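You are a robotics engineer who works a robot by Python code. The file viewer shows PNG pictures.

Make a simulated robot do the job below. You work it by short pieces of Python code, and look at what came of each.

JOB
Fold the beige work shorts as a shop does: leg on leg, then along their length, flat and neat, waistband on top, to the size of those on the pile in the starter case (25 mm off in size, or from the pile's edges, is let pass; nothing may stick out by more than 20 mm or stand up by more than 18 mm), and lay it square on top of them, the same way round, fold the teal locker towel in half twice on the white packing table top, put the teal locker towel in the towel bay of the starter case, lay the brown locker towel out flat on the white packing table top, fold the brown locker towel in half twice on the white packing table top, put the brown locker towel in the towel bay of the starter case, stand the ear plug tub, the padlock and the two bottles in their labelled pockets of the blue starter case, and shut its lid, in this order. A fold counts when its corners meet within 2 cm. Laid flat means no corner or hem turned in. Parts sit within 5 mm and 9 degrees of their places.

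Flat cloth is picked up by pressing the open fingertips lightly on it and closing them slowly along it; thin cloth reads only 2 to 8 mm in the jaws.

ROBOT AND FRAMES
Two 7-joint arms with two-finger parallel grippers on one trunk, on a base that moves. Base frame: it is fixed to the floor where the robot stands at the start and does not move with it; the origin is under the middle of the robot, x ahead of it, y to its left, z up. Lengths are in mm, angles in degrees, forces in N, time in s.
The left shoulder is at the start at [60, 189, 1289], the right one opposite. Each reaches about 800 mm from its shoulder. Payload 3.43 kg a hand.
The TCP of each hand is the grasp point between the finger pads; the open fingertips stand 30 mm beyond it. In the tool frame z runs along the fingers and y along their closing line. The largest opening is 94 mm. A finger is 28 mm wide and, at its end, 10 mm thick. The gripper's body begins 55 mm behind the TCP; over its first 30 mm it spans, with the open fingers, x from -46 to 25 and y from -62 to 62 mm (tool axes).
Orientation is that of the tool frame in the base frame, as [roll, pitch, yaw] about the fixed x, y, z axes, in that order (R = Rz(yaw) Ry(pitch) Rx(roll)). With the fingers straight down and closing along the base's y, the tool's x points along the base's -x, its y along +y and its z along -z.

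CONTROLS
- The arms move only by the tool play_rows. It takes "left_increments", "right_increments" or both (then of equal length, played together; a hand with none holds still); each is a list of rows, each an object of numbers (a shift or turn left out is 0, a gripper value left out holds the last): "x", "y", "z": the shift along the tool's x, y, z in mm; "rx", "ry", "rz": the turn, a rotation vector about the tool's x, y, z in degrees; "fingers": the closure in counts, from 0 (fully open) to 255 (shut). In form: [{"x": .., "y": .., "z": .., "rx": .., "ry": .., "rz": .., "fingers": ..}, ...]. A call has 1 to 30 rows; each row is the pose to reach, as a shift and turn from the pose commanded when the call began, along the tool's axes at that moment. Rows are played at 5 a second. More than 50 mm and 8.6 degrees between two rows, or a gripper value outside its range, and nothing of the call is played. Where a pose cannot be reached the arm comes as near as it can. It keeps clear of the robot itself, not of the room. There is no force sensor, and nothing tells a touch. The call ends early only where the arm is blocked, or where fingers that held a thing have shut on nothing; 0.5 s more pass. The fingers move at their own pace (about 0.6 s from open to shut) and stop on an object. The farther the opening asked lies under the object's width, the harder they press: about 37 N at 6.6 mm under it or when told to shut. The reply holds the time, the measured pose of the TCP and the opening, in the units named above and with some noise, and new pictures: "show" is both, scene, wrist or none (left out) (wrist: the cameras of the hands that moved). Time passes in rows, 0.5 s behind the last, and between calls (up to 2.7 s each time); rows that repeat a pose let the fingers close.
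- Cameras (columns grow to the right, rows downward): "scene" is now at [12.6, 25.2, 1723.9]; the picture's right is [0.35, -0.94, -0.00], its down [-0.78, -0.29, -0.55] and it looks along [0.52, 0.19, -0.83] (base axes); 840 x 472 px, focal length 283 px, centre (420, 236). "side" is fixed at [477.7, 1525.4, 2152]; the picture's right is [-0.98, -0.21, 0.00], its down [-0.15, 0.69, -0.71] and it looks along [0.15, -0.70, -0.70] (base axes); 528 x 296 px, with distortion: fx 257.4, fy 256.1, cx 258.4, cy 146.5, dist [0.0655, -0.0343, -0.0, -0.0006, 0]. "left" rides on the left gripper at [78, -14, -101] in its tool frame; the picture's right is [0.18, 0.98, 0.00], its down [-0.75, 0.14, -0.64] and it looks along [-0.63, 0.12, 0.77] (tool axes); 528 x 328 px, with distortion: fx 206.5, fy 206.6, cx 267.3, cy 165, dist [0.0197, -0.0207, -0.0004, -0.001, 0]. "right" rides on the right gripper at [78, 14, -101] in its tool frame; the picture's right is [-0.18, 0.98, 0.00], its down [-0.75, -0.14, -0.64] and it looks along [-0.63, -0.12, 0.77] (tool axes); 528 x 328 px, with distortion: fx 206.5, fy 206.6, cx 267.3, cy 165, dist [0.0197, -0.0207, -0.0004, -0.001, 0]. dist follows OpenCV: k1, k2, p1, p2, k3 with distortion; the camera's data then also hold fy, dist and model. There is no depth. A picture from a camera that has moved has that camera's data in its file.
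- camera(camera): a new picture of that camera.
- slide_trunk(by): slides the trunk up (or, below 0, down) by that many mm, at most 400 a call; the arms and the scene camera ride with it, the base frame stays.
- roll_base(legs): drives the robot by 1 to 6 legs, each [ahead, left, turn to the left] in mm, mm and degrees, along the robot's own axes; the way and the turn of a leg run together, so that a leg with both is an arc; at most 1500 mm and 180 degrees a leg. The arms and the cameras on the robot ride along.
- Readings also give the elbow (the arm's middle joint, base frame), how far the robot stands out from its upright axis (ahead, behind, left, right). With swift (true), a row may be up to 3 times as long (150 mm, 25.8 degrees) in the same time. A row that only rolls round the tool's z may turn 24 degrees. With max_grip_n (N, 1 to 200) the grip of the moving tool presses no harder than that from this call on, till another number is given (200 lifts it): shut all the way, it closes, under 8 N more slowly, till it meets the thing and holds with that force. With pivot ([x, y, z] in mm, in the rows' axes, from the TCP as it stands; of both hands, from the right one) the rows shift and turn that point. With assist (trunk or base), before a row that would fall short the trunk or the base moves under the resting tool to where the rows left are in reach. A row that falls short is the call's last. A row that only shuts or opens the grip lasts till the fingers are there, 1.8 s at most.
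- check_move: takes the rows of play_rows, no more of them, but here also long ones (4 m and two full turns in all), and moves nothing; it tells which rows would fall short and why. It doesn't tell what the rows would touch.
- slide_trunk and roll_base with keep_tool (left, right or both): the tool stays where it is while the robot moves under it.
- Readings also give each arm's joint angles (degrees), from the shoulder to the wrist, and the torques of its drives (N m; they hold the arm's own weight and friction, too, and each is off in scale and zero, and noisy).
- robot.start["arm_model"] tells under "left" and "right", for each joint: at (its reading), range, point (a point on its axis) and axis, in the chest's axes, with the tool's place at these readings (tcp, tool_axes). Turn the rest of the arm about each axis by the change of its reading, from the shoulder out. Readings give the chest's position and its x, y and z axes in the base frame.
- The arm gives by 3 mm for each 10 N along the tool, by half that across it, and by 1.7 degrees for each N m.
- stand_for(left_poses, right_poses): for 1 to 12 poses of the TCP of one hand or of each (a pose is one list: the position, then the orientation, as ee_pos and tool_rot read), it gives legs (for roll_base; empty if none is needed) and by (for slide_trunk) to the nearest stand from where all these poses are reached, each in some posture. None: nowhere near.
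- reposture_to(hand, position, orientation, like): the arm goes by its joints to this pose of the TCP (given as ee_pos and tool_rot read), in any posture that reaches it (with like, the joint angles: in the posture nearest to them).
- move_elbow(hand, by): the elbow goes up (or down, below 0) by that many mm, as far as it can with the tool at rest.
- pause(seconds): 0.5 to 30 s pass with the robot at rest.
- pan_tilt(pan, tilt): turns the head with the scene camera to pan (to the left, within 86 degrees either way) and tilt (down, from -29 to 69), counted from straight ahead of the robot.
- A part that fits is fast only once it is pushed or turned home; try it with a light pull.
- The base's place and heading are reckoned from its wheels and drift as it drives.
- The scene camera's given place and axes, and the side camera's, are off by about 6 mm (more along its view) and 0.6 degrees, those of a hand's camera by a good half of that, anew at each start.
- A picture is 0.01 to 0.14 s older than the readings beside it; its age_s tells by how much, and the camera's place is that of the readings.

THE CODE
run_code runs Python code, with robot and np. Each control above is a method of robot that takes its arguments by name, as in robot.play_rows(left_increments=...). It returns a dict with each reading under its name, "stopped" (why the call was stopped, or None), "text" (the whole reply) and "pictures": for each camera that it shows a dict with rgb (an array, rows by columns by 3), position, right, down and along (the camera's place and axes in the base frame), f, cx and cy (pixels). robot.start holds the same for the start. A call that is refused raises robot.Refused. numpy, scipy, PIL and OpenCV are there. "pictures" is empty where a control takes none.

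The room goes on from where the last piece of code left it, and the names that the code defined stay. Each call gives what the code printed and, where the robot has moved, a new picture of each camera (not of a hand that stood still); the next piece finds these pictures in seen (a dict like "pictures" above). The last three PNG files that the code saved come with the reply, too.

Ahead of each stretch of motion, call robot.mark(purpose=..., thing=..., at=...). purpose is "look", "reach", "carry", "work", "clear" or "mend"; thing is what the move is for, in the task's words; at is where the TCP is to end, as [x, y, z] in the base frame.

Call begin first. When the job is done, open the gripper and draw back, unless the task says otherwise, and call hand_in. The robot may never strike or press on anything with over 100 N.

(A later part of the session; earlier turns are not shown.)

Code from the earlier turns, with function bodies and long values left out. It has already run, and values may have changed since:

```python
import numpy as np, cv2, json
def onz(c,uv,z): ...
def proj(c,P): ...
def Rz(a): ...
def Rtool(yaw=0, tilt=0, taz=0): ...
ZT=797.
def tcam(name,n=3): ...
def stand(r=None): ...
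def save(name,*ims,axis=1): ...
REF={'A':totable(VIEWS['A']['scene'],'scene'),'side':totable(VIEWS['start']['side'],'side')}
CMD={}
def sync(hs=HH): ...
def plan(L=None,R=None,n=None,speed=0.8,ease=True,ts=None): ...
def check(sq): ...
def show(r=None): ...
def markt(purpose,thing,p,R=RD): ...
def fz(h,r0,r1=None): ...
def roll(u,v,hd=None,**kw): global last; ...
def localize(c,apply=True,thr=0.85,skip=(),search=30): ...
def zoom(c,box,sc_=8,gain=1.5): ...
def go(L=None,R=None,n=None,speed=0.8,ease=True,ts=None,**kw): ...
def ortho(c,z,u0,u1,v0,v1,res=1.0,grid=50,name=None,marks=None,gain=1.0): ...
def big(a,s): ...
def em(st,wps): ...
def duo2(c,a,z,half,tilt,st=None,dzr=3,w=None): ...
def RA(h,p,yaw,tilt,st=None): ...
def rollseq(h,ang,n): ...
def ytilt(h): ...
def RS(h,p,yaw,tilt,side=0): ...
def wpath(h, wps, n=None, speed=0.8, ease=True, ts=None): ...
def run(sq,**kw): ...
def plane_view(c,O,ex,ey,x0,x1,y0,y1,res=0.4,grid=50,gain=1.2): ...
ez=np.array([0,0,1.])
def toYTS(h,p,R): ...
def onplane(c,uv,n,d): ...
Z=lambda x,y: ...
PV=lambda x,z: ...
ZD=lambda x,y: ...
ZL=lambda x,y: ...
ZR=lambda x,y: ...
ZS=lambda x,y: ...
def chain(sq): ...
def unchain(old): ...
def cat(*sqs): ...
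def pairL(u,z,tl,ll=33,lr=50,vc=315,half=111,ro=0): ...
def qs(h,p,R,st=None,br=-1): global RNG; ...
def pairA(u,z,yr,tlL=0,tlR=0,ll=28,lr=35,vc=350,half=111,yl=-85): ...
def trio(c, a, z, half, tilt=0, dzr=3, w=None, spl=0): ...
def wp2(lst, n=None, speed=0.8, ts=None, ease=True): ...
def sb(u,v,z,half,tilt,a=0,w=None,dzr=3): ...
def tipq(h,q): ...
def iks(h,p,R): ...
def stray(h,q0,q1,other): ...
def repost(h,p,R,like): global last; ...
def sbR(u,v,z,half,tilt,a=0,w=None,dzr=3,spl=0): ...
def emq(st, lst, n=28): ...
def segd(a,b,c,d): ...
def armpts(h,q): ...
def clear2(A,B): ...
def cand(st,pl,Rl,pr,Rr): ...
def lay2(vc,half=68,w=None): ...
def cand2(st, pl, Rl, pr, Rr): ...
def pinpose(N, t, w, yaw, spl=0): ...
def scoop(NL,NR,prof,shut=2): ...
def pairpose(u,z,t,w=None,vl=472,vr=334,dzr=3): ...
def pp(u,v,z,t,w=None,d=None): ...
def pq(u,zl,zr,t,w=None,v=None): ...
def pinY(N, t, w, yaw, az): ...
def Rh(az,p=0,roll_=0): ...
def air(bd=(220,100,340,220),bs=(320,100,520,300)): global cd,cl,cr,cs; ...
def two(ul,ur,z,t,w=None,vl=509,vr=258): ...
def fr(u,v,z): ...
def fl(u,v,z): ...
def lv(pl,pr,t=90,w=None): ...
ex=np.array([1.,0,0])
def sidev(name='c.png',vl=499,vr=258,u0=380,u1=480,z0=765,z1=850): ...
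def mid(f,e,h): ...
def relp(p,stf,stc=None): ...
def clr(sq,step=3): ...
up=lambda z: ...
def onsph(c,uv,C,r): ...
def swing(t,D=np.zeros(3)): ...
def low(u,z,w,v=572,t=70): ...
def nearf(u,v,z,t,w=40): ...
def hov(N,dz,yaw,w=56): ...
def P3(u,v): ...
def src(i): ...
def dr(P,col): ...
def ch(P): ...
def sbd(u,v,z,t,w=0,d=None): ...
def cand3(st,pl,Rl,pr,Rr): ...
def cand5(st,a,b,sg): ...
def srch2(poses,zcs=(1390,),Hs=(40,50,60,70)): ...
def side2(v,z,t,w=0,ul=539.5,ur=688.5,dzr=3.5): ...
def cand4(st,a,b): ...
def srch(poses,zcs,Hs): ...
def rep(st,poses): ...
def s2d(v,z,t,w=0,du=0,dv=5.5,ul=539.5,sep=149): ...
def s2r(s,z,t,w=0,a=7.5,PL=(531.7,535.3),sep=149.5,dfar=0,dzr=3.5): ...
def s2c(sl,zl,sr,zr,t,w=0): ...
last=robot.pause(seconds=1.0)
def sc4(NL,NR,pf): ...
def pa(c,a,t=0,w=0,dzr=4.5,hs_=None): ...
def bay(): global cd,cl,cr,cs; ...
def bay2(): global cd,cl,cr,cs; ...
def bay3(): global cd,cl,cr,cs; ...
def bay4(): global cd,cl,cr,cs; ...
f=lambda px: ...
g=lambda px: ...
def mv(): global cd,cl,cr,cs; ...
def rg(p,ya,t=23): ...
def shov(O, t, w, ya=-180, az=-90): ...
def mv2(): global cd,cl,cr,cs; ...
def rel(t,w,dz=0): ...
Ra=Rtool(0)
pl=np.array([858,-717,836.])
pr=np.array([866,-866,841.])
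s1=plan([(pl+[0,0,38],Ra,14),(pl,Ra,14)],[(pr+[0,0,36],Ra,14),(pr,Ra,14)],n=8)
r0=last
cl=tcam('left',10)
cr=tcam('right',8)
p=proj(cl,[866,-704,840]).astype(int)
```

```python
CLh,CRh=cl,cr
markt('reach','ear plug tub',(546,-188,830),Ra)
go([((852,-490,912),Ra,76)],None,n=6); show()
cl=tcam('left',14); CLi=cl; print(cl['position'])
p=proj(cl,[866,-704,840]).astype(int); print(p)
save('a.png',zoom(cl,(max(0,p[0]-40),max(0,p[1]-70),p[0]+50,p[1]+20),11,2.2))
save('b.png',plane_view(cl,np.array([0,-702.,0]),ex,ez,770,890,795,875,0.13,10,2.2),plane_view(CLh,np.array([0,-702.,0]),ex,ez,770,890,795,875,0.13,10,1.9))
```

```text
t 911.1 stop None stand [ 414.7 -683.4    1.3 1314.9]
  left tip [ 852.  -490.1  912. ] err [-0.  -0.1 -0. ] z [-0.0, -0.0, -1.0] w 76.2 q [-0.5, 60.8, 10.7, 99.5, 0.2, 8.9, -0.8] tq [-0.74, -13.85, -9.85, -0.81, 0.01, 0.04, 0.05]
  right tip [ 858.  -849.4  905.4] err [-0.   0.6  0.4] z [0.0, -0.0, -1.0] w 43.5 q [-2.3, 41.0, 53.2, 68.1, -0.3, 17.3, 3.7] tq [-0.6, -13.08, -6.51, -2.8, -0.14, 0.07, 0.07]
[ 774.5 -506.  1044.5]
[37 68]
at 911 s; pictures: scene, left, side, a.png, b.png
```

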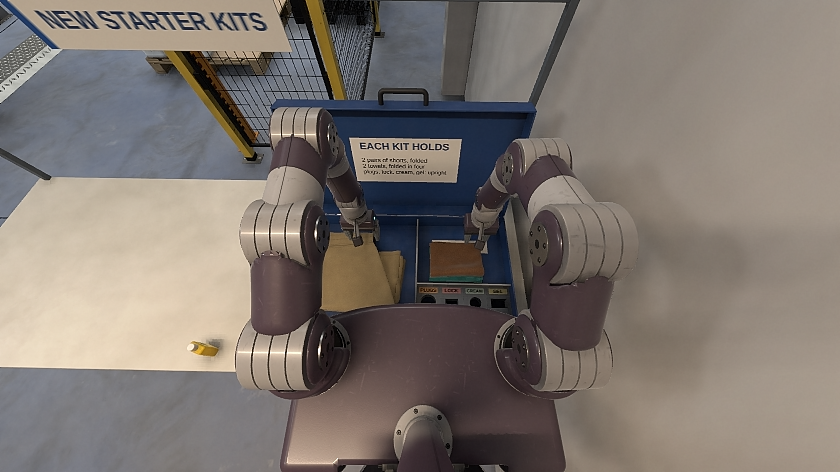

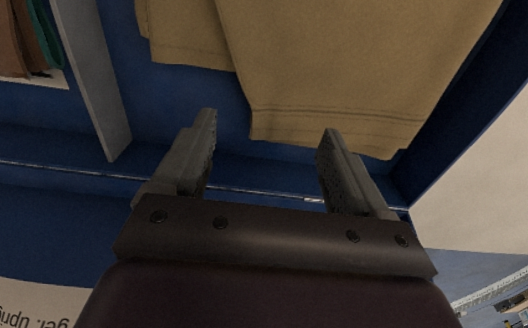

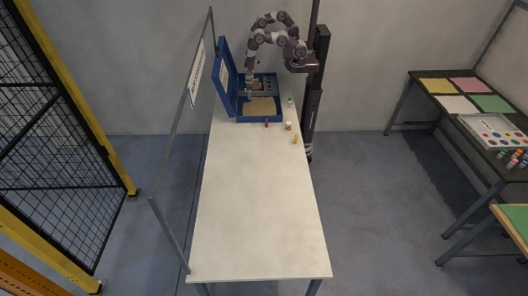

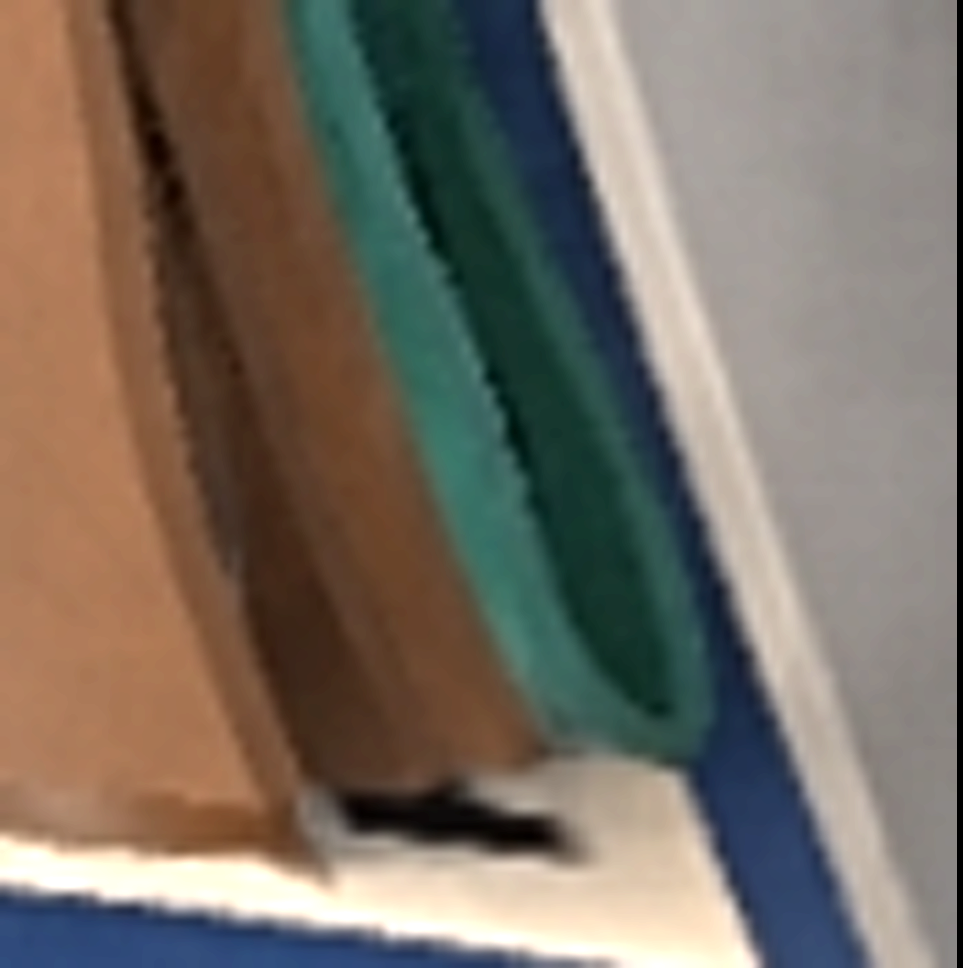

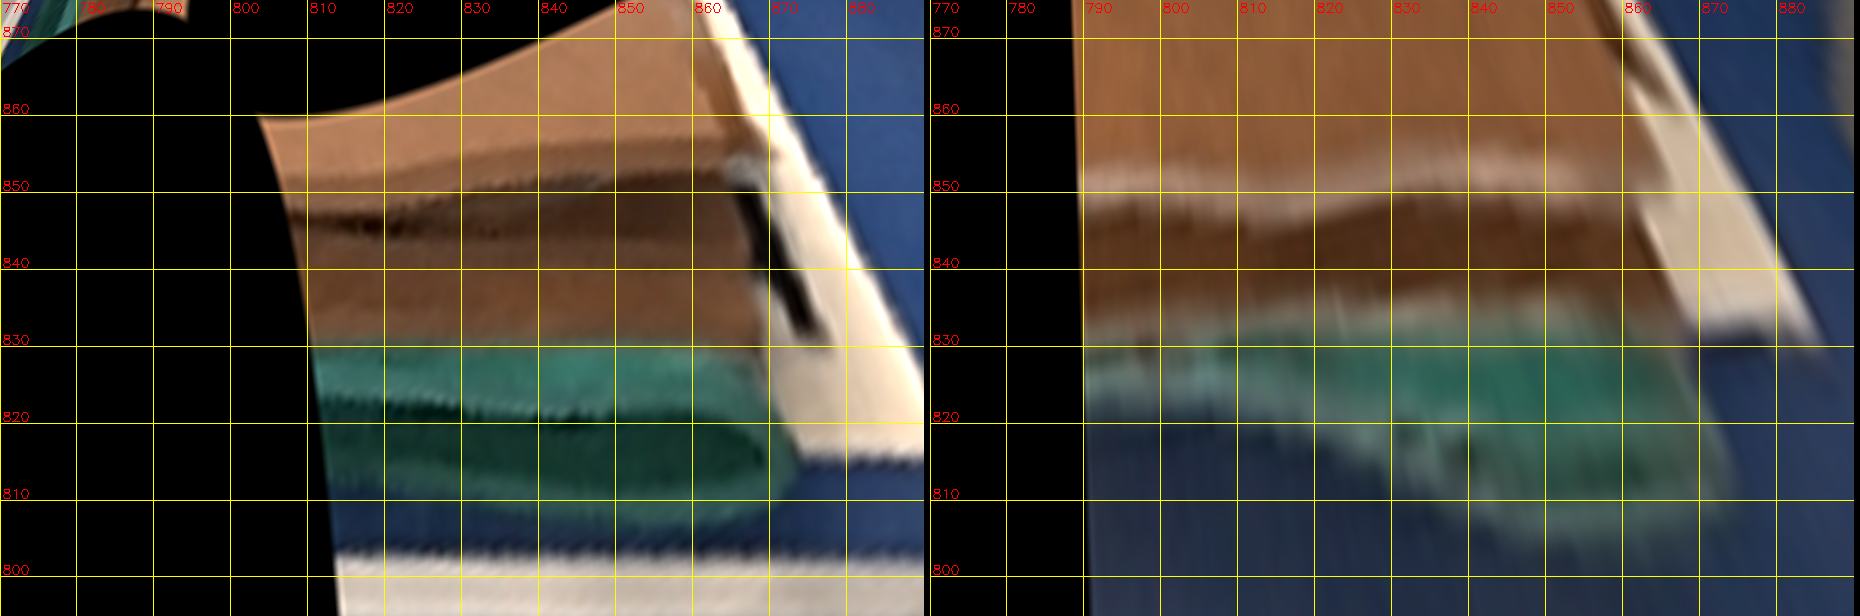

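```python
pe=np.array([867,-699,837.])
markt('work','brown locker towel',pe,Ra); r0=last
s1=plan(None,[((864,-730,890),Ra,14),(pe+[0,0,36],Ra,14)],n=6)
t_=dict(s1); t_['left']=[(CMD['left'][0],CMD['left'][1],76)]*6; print(clr(t_,3))
run(s1); cr=tcam('right',5); im0=zoom(cr,(190,60,350,170),5,1.7)
print('corner in right view',onz(cr,proj(cr,[876,-708.4,854]),854), proj(cr,[876,-708.4,854]))
save('a.png',im0,ortho(cr,854,820,910,-760,-660,0.16,10,gain=1.9)); show()
```

```text
[(280, 10, 21), (209, 10, 26)]
corner in right view [ 876.  -708.4  854. ] [258.3 133.1]
t 913.5 stop None stand [ 414.7 -683.4    1.3 1314.8]
  left tip [ 852.  -489.8  911.9] err [-0.   0.2 -0.1] z [-0.0, -0.0, -1.0] w 76.2 q [-0.5, 60.8, 10.7, 99.5, 0.3, 8.9, -0.8] tq [-0.56, -13.85, -9.48, -0.99, 0.05, 0.06, 0.02]
  right tip [ 867.2 -699.2  873.4] err [ 0.2 -0.2  0.4] z [-0.0, -0.0, -1.0] w 13.6 q [-22.9, 55.4, 45.0, 55.7, -0.1, 24.0, 24.2] tq [-0.7, -14.28, -6.88, -3.09, -0.06, 0.04, -0.03]
at 914 s; pictures: scene, right, side, a.png
```

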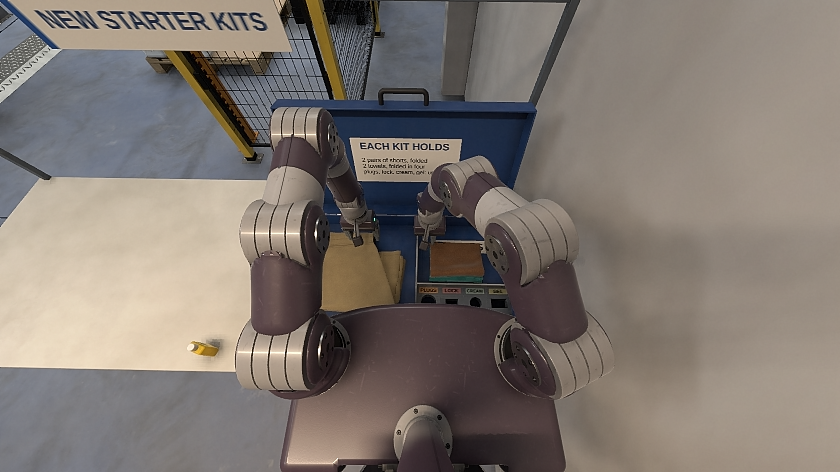

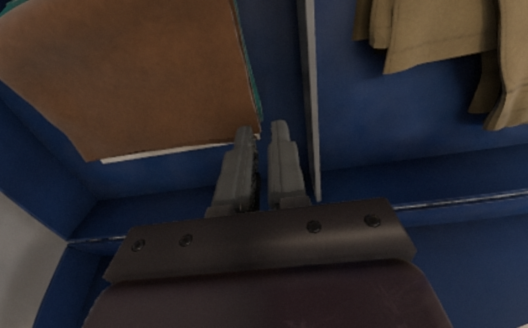

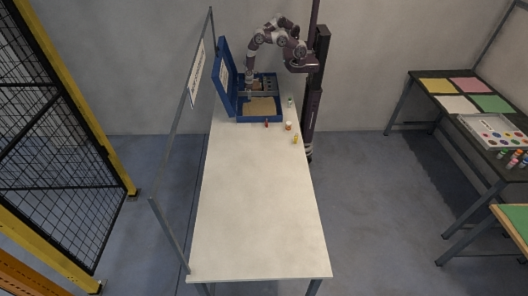

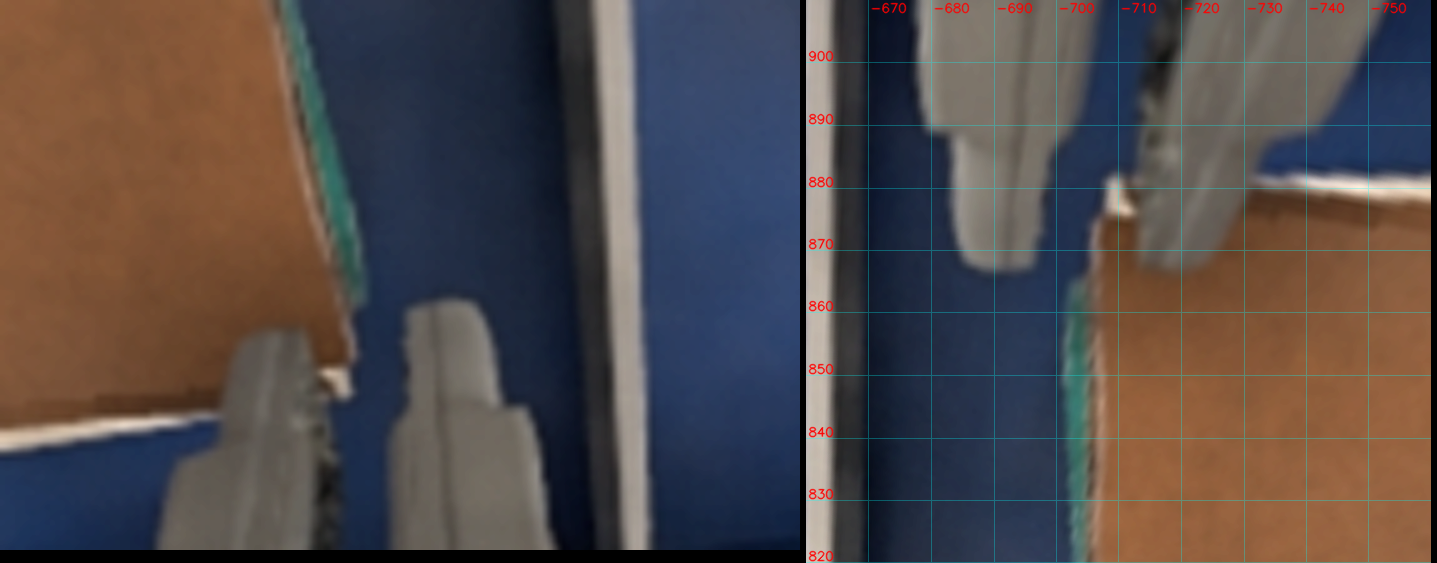

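```python
pe=np.array([867,-697,835.]); r0=last
run(plan(None,[(pe+[0,0,20],Ra,14),(pe,Ra,14)],n=6)); print(fz('right',r0))
cl=tcam('left',8); im0=plane_view(cl,np.array([0,-702.,0]),ex,ez,800,890,795,875,0.11,10,2.2)
cr=tcam('right',4); im1=zoom(cr,(190,60,350,170),5,1.7)
markt('clear','brown locker towel',pe+[0,0,75],Ra)
run(plan(None,[(pe+[0,0,35],Ra,14),(pe+[-4,0,75],Ra,40)],n=6))
cl=tcam('left',14)
save('a.png',im0,plane_view(cl,np.array([0,-702.,0]),ex,ez,800,890,795,875,0.11,10,2.2))
cr=tcam('right',6); save('b.png',im1,ortho(cr,848,820,910,-760,-660,0.16,10,gain=1.9)); show()
```

```text
(np.float64(1.3089181649226196), [-0.26, 0.25, 1.02, -0.21, -0.12, -0.07, 0.04])
t 916.7 stop None stand [ 414.7 -683.4    1.3 1314.8]
  left tip [ 852.1 -489.9  911.9] err [ 0.1  0.1 -0.1] z [-0.0, -0.0, -1.0] w 76.2 q [-0.5, 60.8, 10.7, 99.5, 0.3, 9.0, -0.8] tq [-0.44, -13.57, -9.81, -0.99, 0.01, 0.04, 0.04]
  right tip [ 863.  -696.8  910.4] err [0.  0.2 0.4] z [0.0, 0.0, -1.0] w 40.5 q [-23.5, 47.4, 46.3, 61.6, -0.1, 24.4, 24.8] tq [-0.46, -14.38, -7.25, -3.06, -0.09, 0.15, 0.02]
at 917 s; pictures: scene, right, side, a.png, b.png
```

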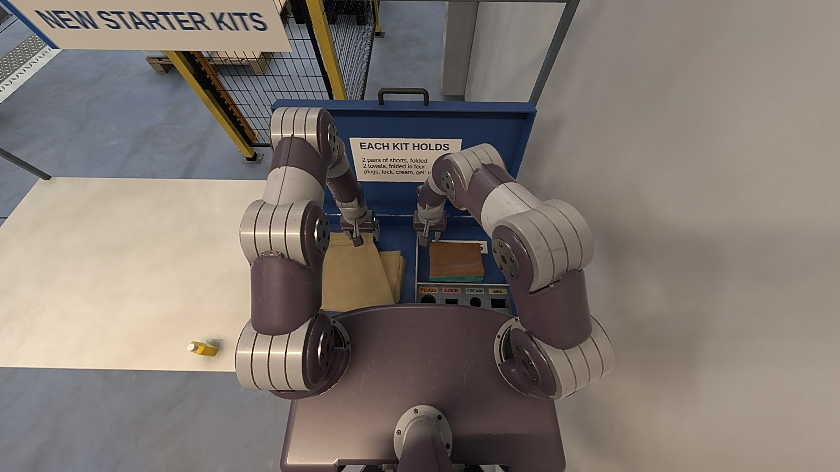

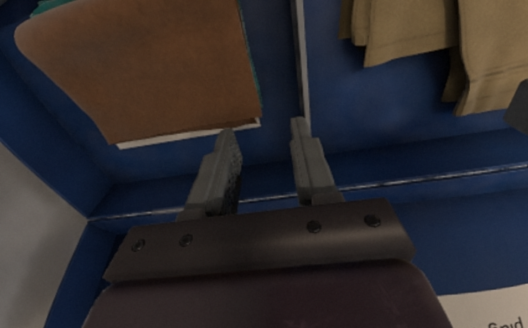

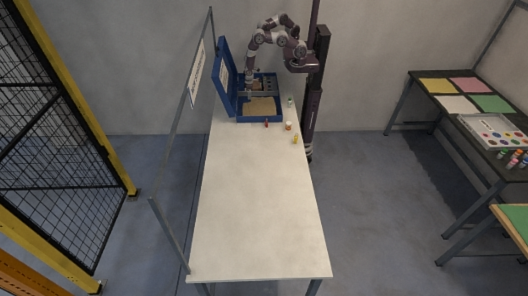

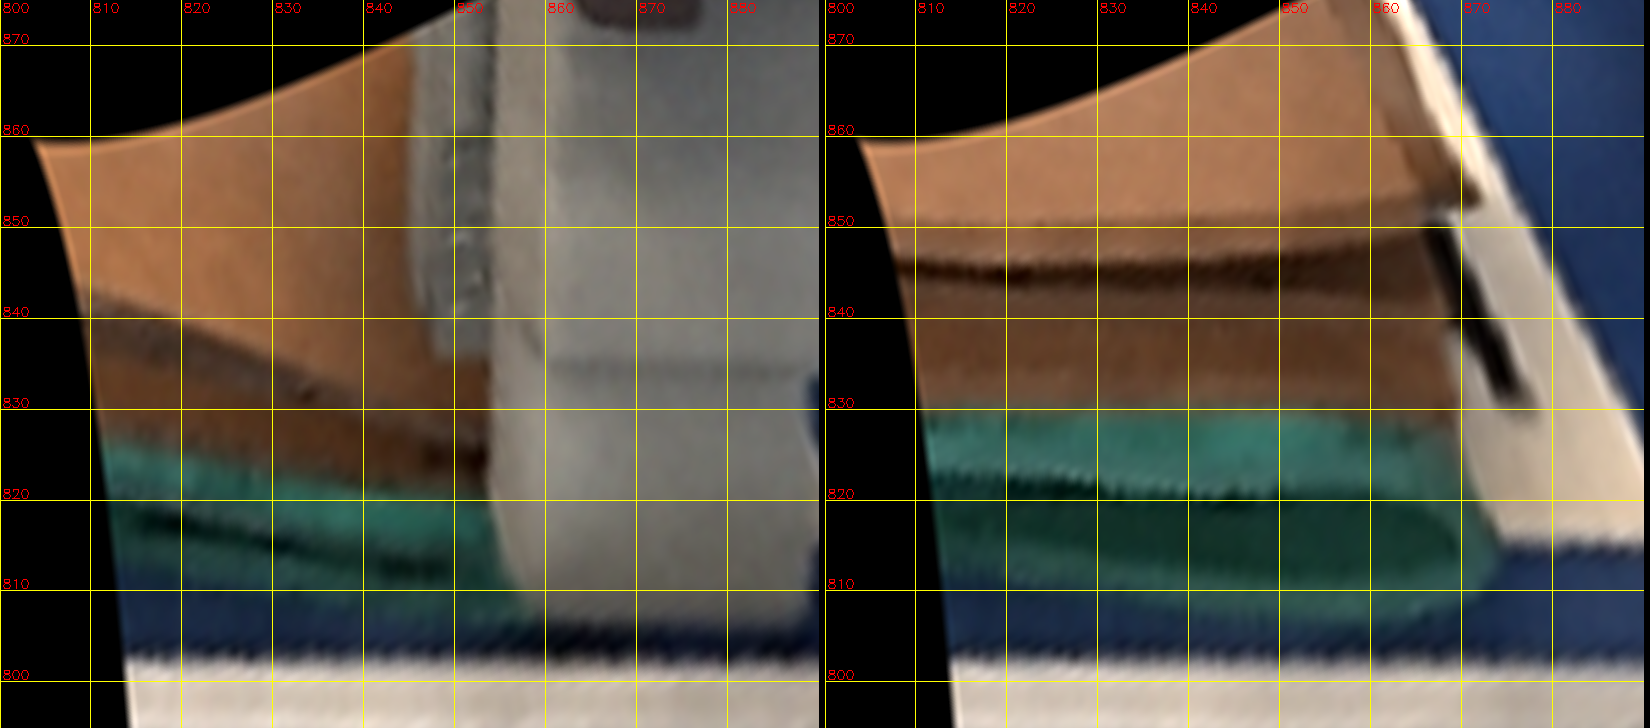

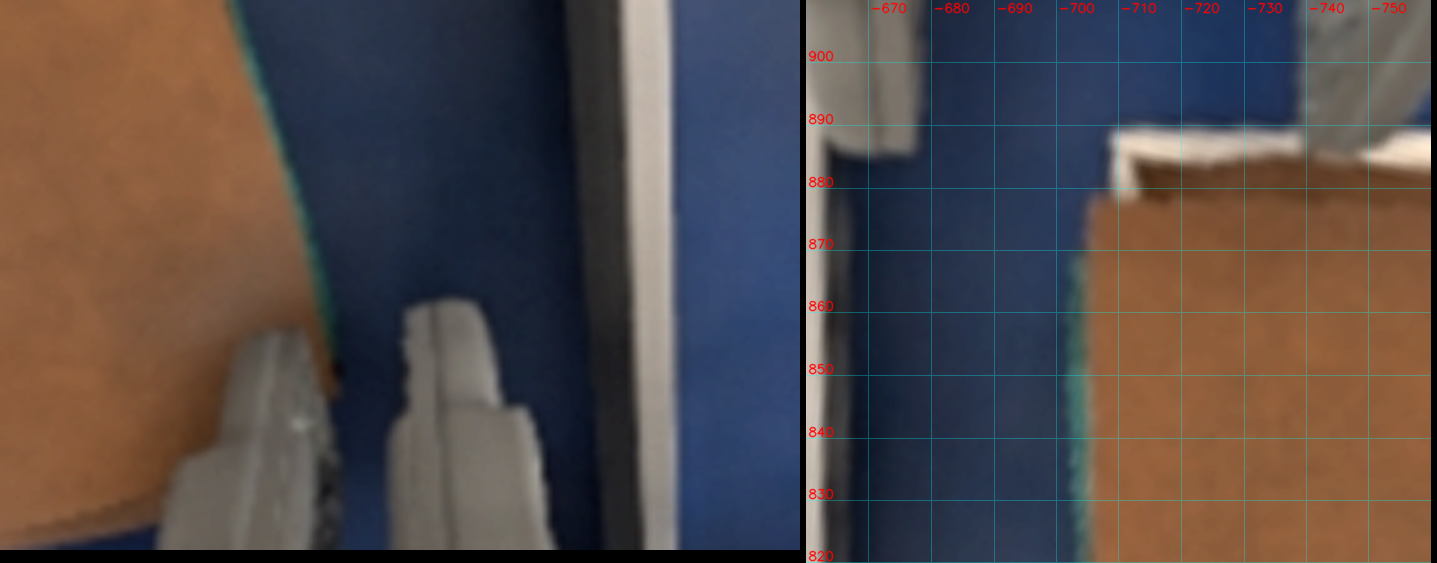

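```python
objs={'tub':(546,-188),'lock':(715,-225),'gel':(510,-30),'cream':(500,-485)}
rows=[]
for o,(u,v) in objs.items():
    ims=[]
    for k,c_ in REF.items():
        p=proj(c_,[u,v,ZT+40]); H,W_=c_['rgb'].shape[:2]; d=(np.array([u,v,ZT+40])-c_['position'])
        if 25<p[0]<W_-25 and 25<p[1]<H-25 and d@c_['along']>0 and k!='side':
            r=int(max(12,c_['f']*70/(d@c_['along']))); x,y=int(p[0]),int(p[1])
            a=c_['rgb'][max(0,y-r):y+r,max(0,x-r):x+r]; a=cv2.resize(np.ascontiguousarray(a),(200,200),interpolation=cv2.INTER_CUBIC).copy()
            cv2.putText(a,k,(2,14),0,0.5,(255,0,0),1); ims.append(a)
    ims=ims[:9]; rows.append(np.concatenate(ims,1))
save('a.png',*rows,axis=0)
```

```text
at 917 s; pictures: a.png
```

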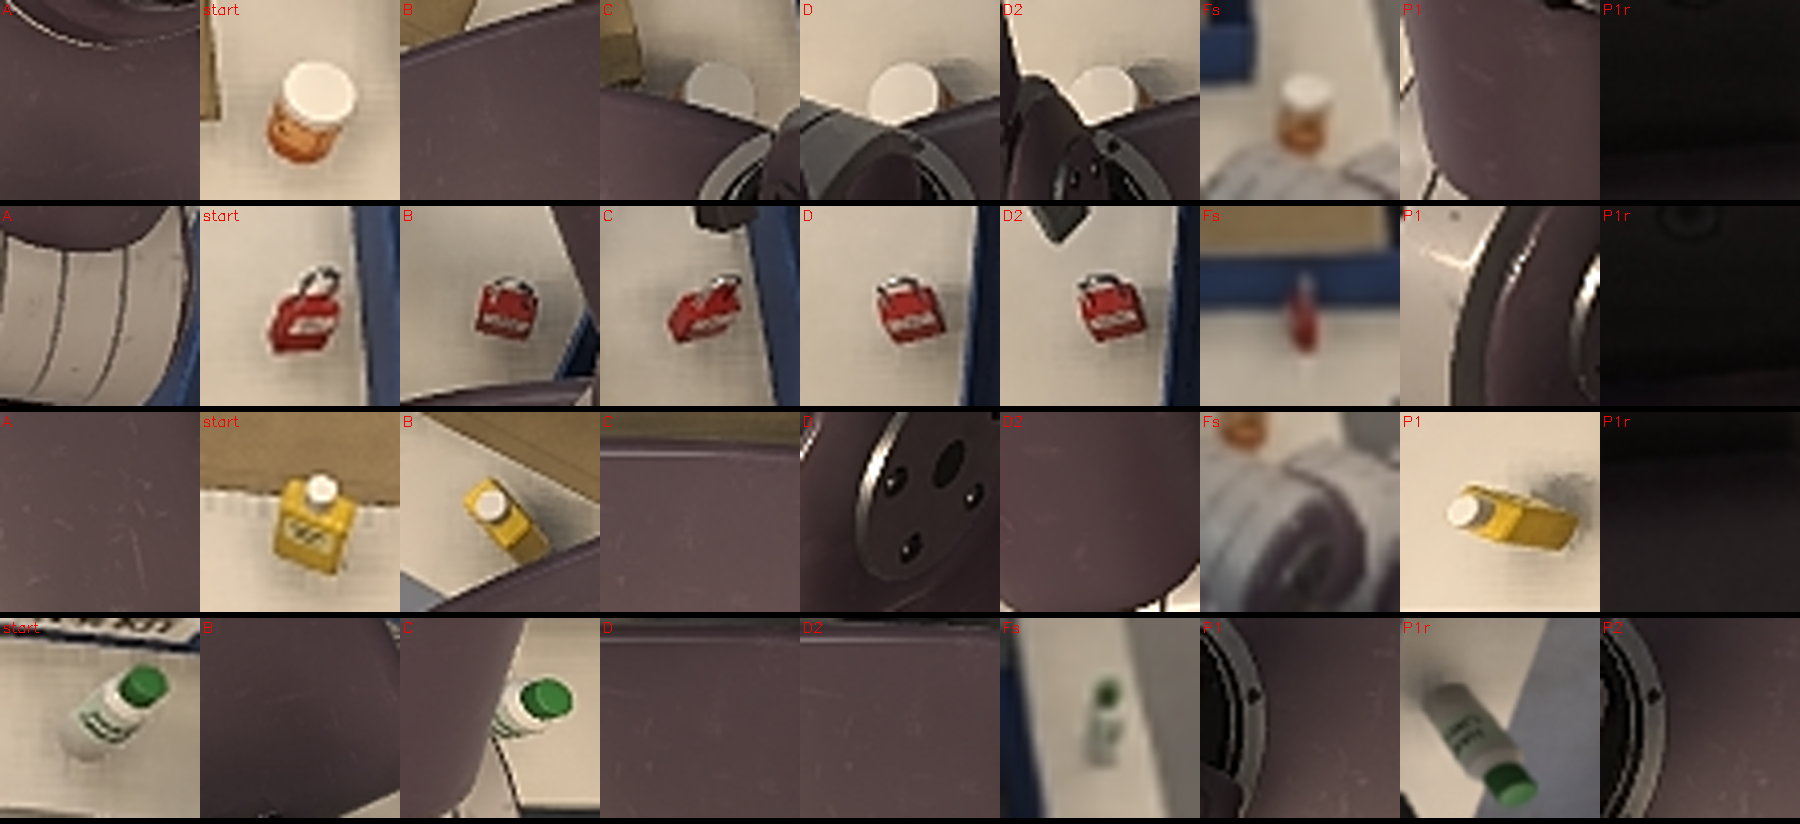

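```python
ims=[]
for k in('start','B','C','D'):
    print(k,REF[k]['position'])
    ims.append(np.concatenate([ortho(REF[k],z,675,765,-270,-180,0.2,10,gain=1.2) for z in(ZT,ZT+50)],0))
save('a.png',*ims)
for stA in [(230,-170,0,1315),(230,-200,0,1315),(215,-150,0,1315)]:
    for yl in(-90,):
        for yr in(70,110):
            print(stA,yr,cand(np.array(stA,float),[546,-188,845],Rtool(yl),[715,-225,835],Rtool(yr)),cand(np.array(stA,float),[546,-188,960],Rtool(yl),[715,-225,980],Rtool(yr)))
```

```text
start [  23.6   24.5 1715.8]
B [ 429.4 -275.8 1597.8]
C [ 359.3   32.7 1648.6]
D [ 364.7 -440.2 1648.6]
(230, -170, 0, 1315) 70 ([-39.0, 70.0, 14.0, 99.0, 0.0, -3.0, -51.0], [-17.0, 67.0, 46.0, 36.0, 0.0, 31.0, -53.0], np.int64(97)) ([-39.0, 49.0, 13.0, 114.0, -0.0, 4.0, -51.0], [-17.0, 41.0, 44.0, 61.0, 0.0, 35.0, -53.0], np.int64(117))
(230, -170, 0, 1315) 110 ([-39.0, 70.0, 14.0, 99.0, 0.0, -3.0, -51.0], [-17.0, 67.0, 46.0, 36.0, 0.0, 31.0, -93.0], np.int64(97)) ([-39.0, 49.0, 13.0, 114.0, -0.0, 4.0, -51.0], [-17.0, 41.0, 44.0, 61.0, 0.0, 35.0, -93.0], np.int64(117))
(230, -200, 0, 1315) 70 ([-34.0, 67.0, 20.0, 99.0, 0.0, -6.0, -56.0], [-21.0, 70.0, 41.0, 37.0, 0.0, 32.0, -49.0], np.int64(98)) ([-34.0, 49.0, 12.0, 118.0, -0.0, 0.0, -56.0], [-21.0, 44.0, 40.0, 60.0, 0.0, 36.0, -49.0], np.int64(114))
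(230, -200, 0, 1315) 110 ([-34.0, 67.0, 20.0, 99.0, 0.0, -6.0, -56.0], [-21.0, 70.0, 41.0, 37.0, 0.0, 32.0, -89.0], np.int64(98)) ([-34.0, 49.0, 12.0, 118.0, -0.0, 0.0, -56.0], [-21.0, 44.0, 40.0, 60.0, 0.0, 36.0, -89.0], np.int64(114))
(215, -150, 0, 1315) 70 ([-40.0, 73.0, 9.0, 96.0, -0.0, 1.0, -50.0], [-14.0, 70.0, 40.0, 38.0, 0.0, 31.0, -56.0], np.int64(101)) ([-40.0, 52.0, 9.0, 110.0, -0.0, 8.0, -50.0], [-14.0, 44.0, 40.0, 61.0, 0.0, 36.0, -56.0], np.int64(120))
(215, -150, 0, 1315) 110 ([-40.0, 73.0, 9.0, 96.0, -0.0, 1.0, -50.0], [-14.0, 70.0, 40.0, 38.0, 0.0, 31.0, -96.0], np.int64(101)) ([-40.0, 52.0, 9.0, 110.0, -0.0, 8.0, -50.0], [-14.0, 44.0, 40.0, 61.0, 0.0, 36.0, -96.0], np.int64(120))
at 917 s; pictures: a.png
```

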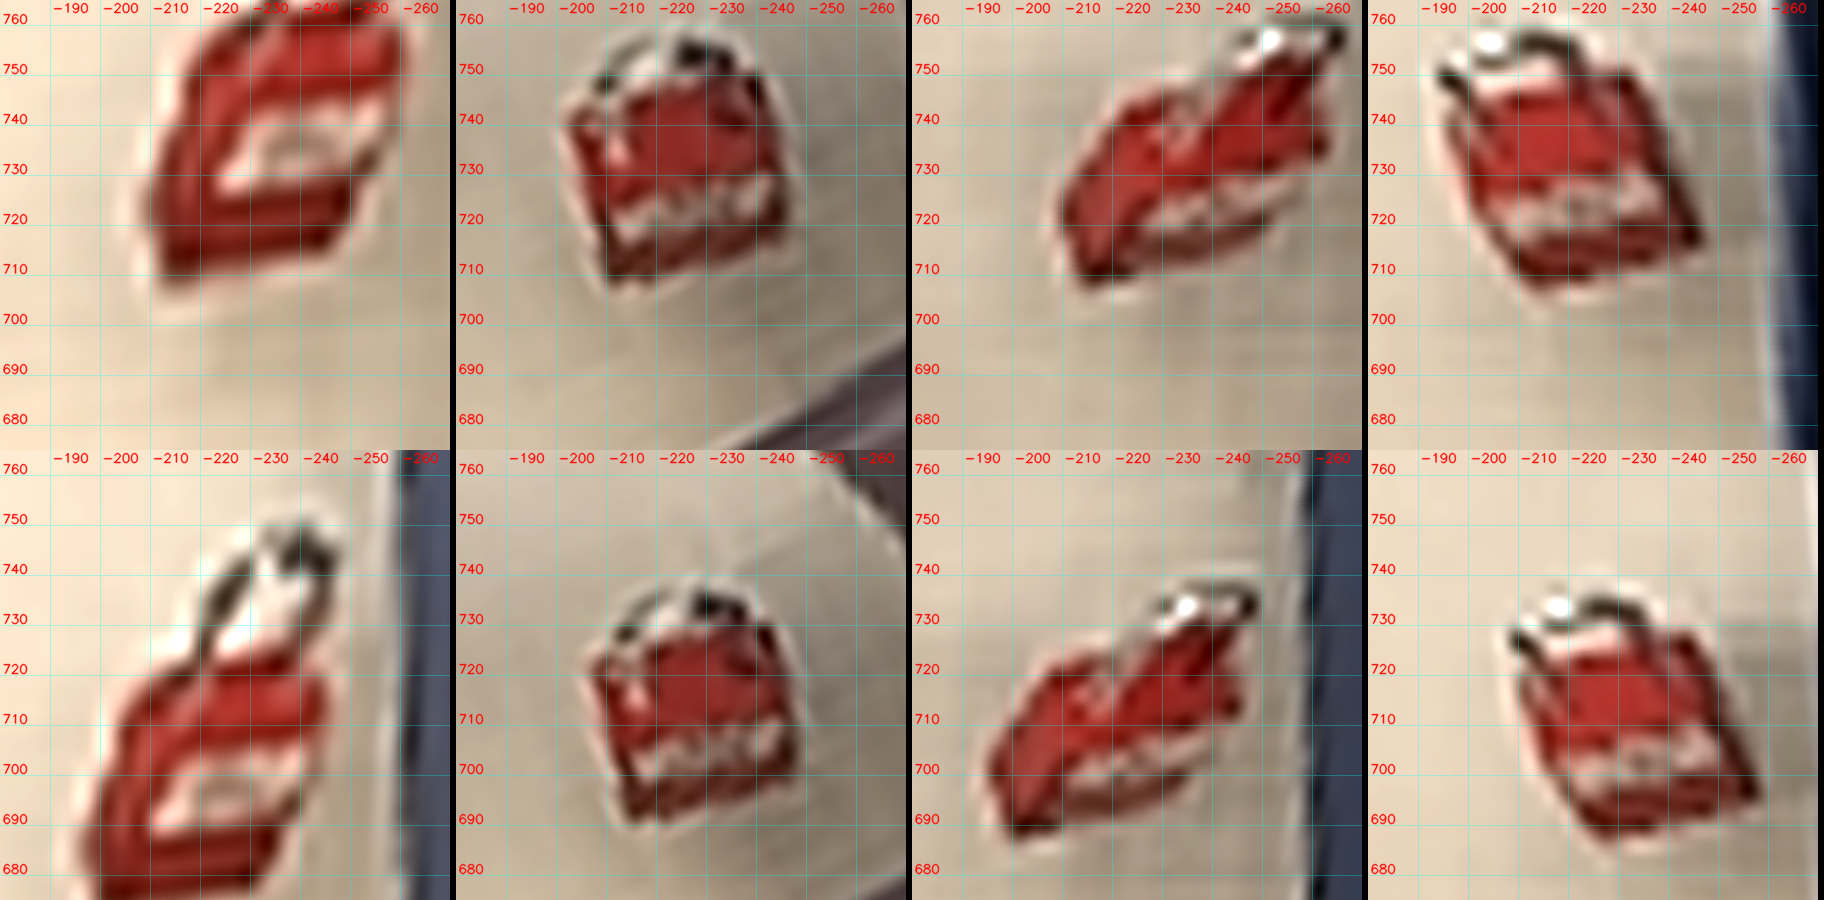

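```python
stA=(200,-150,0,1315); hd=stand()[2]
pl=relp([546,-186,965],stA); pr=relp([690,-335,990],stA)
markt('reach','ear plug tub',(546,-188,842),Rtool(-90))
sq=plan([((835,-510,950),Rtool(-15),76),(pl,Rtool(-90+hd),72)],[((872,-770,960),Rtool(40),44),(pr,Rtool(103+hd),44)],speed=0.9)
print(len(sq['left']),clr(sq,2),check(sq)[:200])
run(sq)
roll(*stA[:3]); cs=localize(tcam('scene',4),search=45,skip=('shNL','towL','towR')); sync(); show()
cl=tcam('left',6); cr=tcam('right',6)
save('a.png',big(cl['rgb'],1.7),big(cr['rgb'],1.7))
save('b.png',ortho(cs,ZT,450,800,-330,30,0.45,50,gain=1.1))
```

```text
18 [(215, 10, 25), (223, 9, 27), (229, 8, 27), (230, 7, 26), (228, 6, 28), (221, 7, 29), (210, 8, 31), (198, 10, 32), (187, 11, 34)] every row is in reach
fix deg 0.33 [-3.3 -9.8] [('tabBL 0.98', [0.4, -0.1]), ('tabFL 0.91', [-0.4, 0.1])]
t 925.1 stop None stand [ 202.6 -150.8    0.5 1314.8]
  left tip [ 546.8 -182.6  965.1] err [0. 0. 0.] z [0.0, 0.0, -1.0] w 73.1 q [-38.2, 49.3, 13.1, 107.4, -0.3, 10.0, -51.1] tq [-0.29, -12.7, -9.47, -1.06, 0.1, 0.0, -0.02]
  right tip [ 691.7 -330.5  990.7] err [0. 0. 0.] z [0.0, 0.0, -1.0] w 43.5 q [-0.9, 35.6, 43.7, 69.2, 0.0, 31.2, -102.3] tq [-0.44, -12.95, -7.98, -4.39, -0.15, 0.14, 0.01]
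at 925 s; pictures: scene, right, left, side, a.png, b.png
```

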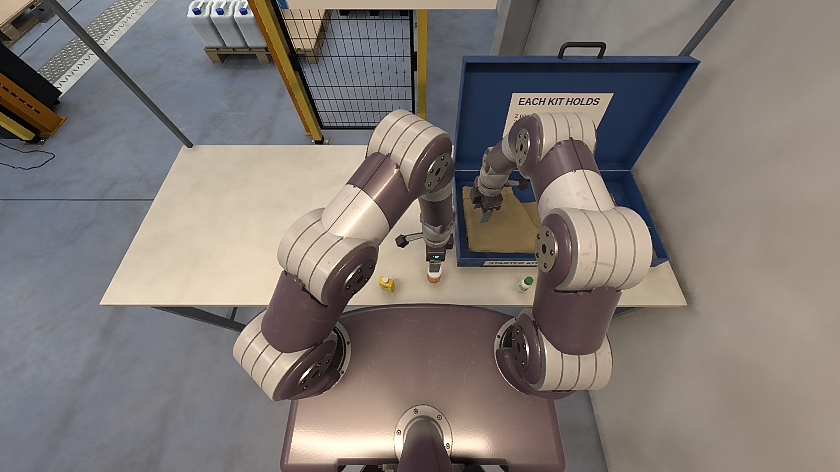

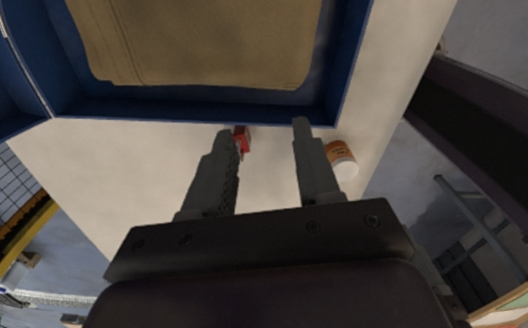

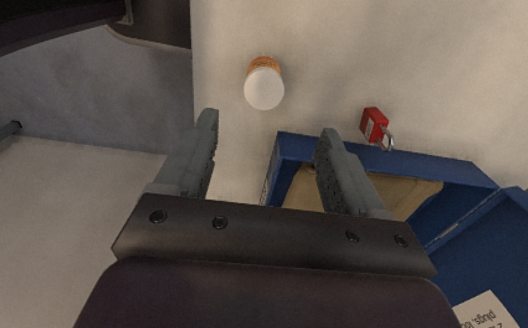

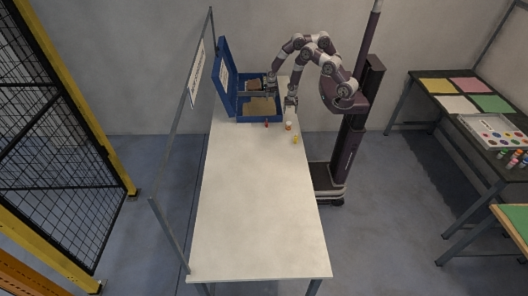

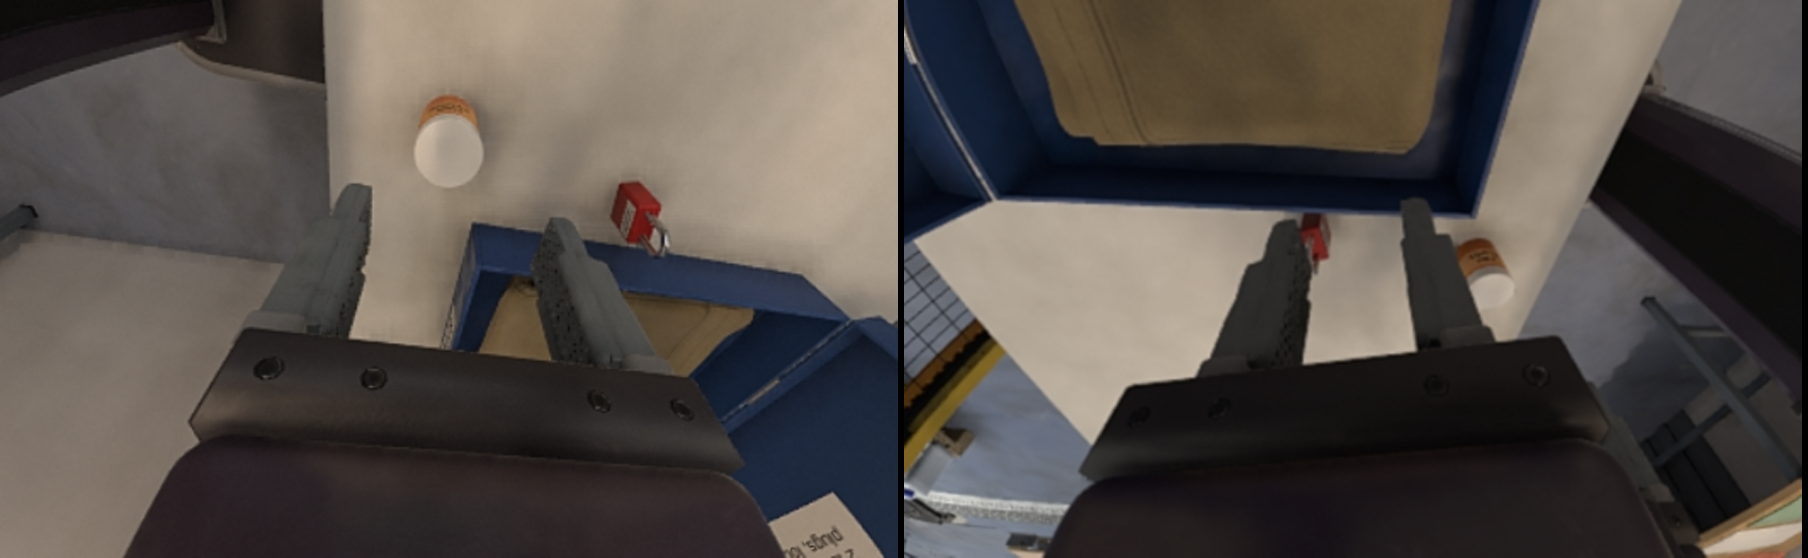

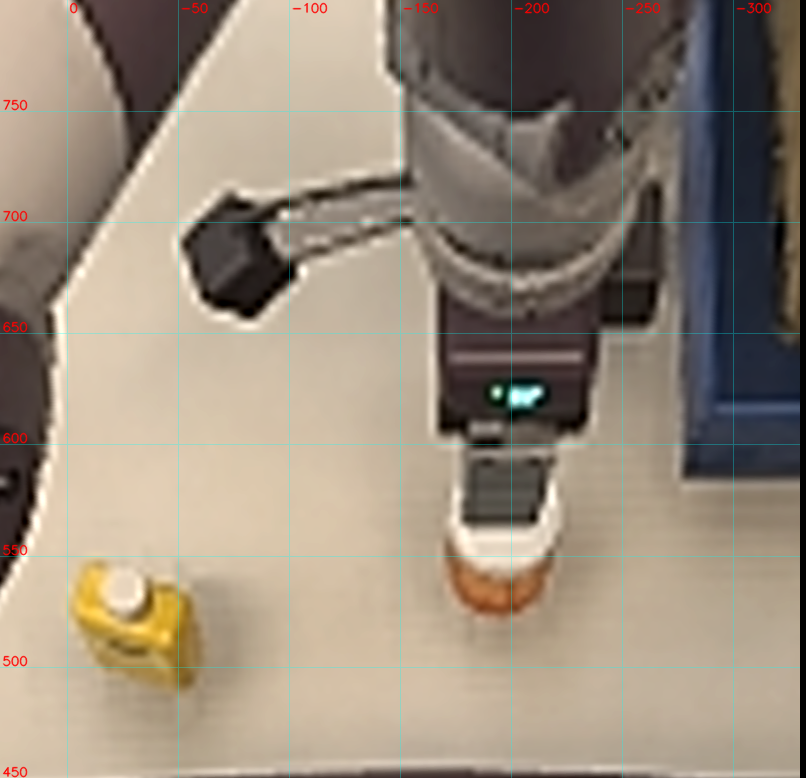

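```python
def circ(c,r,z,n=60): t=np.linspace(0,2*np.pi,n); return np.c_[c[0]+r*np.cos(t),c[1]+r*np.sin(t),np.full(n,z)]
def rect(c,a,b,yaw,z): return np.array([np.r_[c[:2],z]+Rz(yaw)@[sx*a/2,sy*b/2,0] for sx,sy in((1,1),(1,-1),(-1,-1),(-1,1),(1,1))])
def over(c,ctr,lines,r=45,sc=9,gain=1.3,cols=None):
    p=np.round(proj(c,ctr)).astype(int); H,W_=c['rgb'].shape[:2]
    x0,y0=max(0,p[0]-r),max(0,p[1]-r); im=zoom(c,(x0,y0,min(W_,p[0]+r),min(H,p[1]+r)),sc,gain).copy()
    for i,L in enumerate(lines):
        uv=np.array([proj(c,q) for q in L]); uv=((uv-[x0,y0]+0.5)*sc-0.5)
        cv2.polylines(im,[np.round(uv*16).astype(np.int32)],False,(cols or[(0,255,0),(0,255,255),(255,0,255),(255,255,0)])[i%4],1,cv2.LINE_AA,4)
    return im
cl=tcam('left',10); T1=cl
save('a.png',ortho(cl,ZT,505,590,-235,-150,0.11,10,gain=1.3),ortho(cl,855,505,590,-235,-150,0.11,10,gain=1.3)); print(cl['position'])
```

```text
[ 530.2 -106.1 1097.6]
at 925 s; pictures: a.png
```

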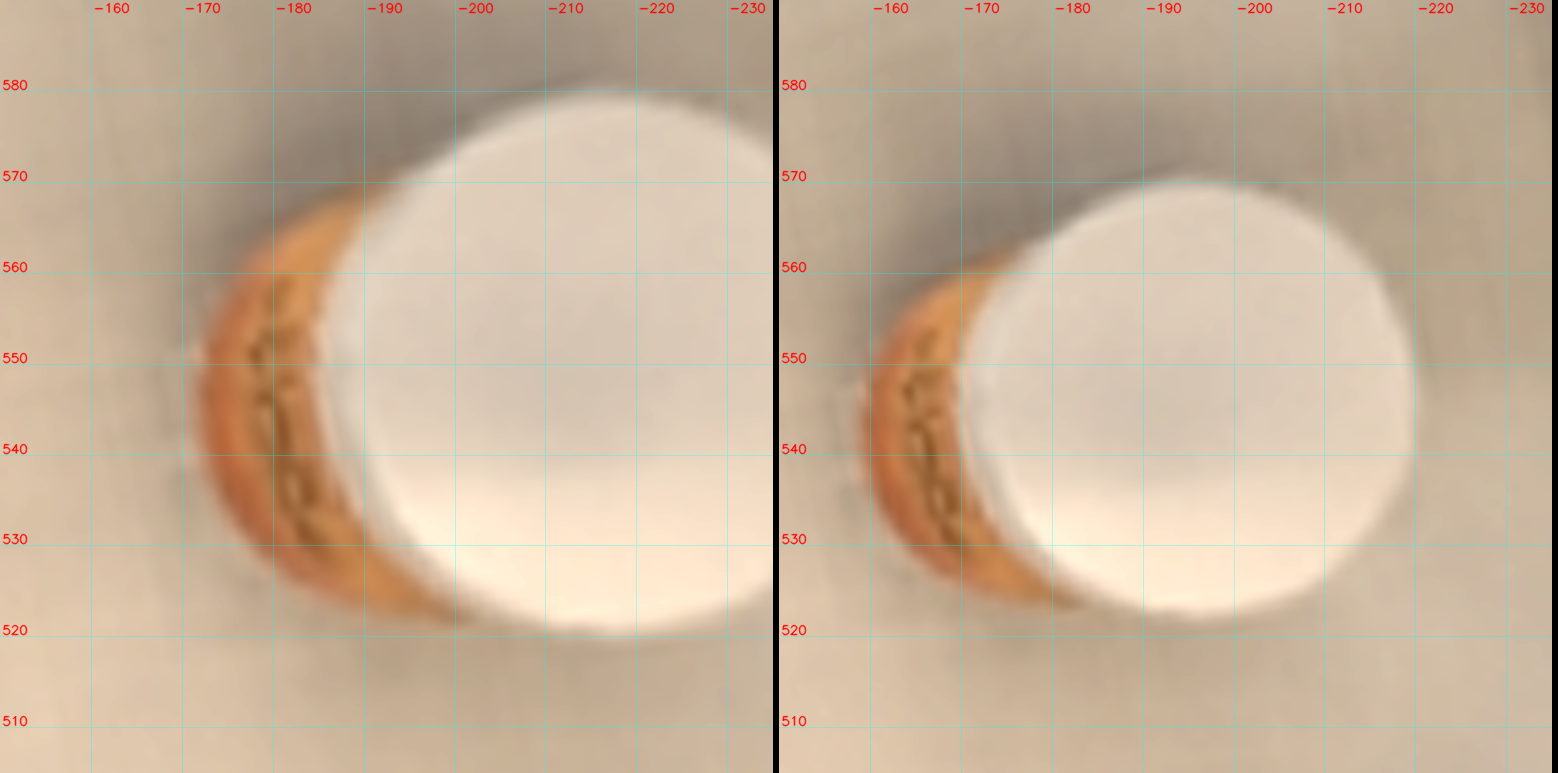

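```python
Rl=Rtool(-90); pt=np.array([544,-196,839.])
markt('reach','ear plug tub',pt,Rl)
go([(pt+[0,0,60],Rl,68),(pt,Rl,66)],None,n=7)
cl=tcam('left',6); im0=over(cl,[546,-196,845],[circ((546,-196),24.2,855),circ((546,-196),23.5,ZT)],r=75,sc=6)
run({'left':[(pt,Rl,0)]},max_grip_n=20); show()
cl=tcam('left',8); T2=cl
save('a.png',im0,over(cl,[546,-196,845],[circ((546,-196),24.2,855),circ((546,-196),23.5,ZT)],r=75,sc=6))
```

```text
t 928.7 stop None stand [ 202.6 -150.8    0.5 1314.8]
  left tip [ 543.6 -196.   839.3] err [-0.4  0.   0.3] z [-0.0, 0.0, -1.0] w 45.2 q [-40.1, 70.9, 15.3, 89.6, 0.6, 4.1, -51.0] tq [-0.75, -13.49, -9.37, -1.17, -0.02, 0.03, 0.1]
  right tip [ 691.9 -331.   990.5] err [ 0.2 -0.5 -0.2] z [0.0, 0.0, -1.0] w 43.5 q [-0.9, 35.6, 43.7, 69.2, 0.0, 31.3, -102.3] tq [-0.88, -12.72, -7.7, -4.22, -0.15, 0.05, 0.02]
at 929 s; pictures: scene, left, side, a.png
```

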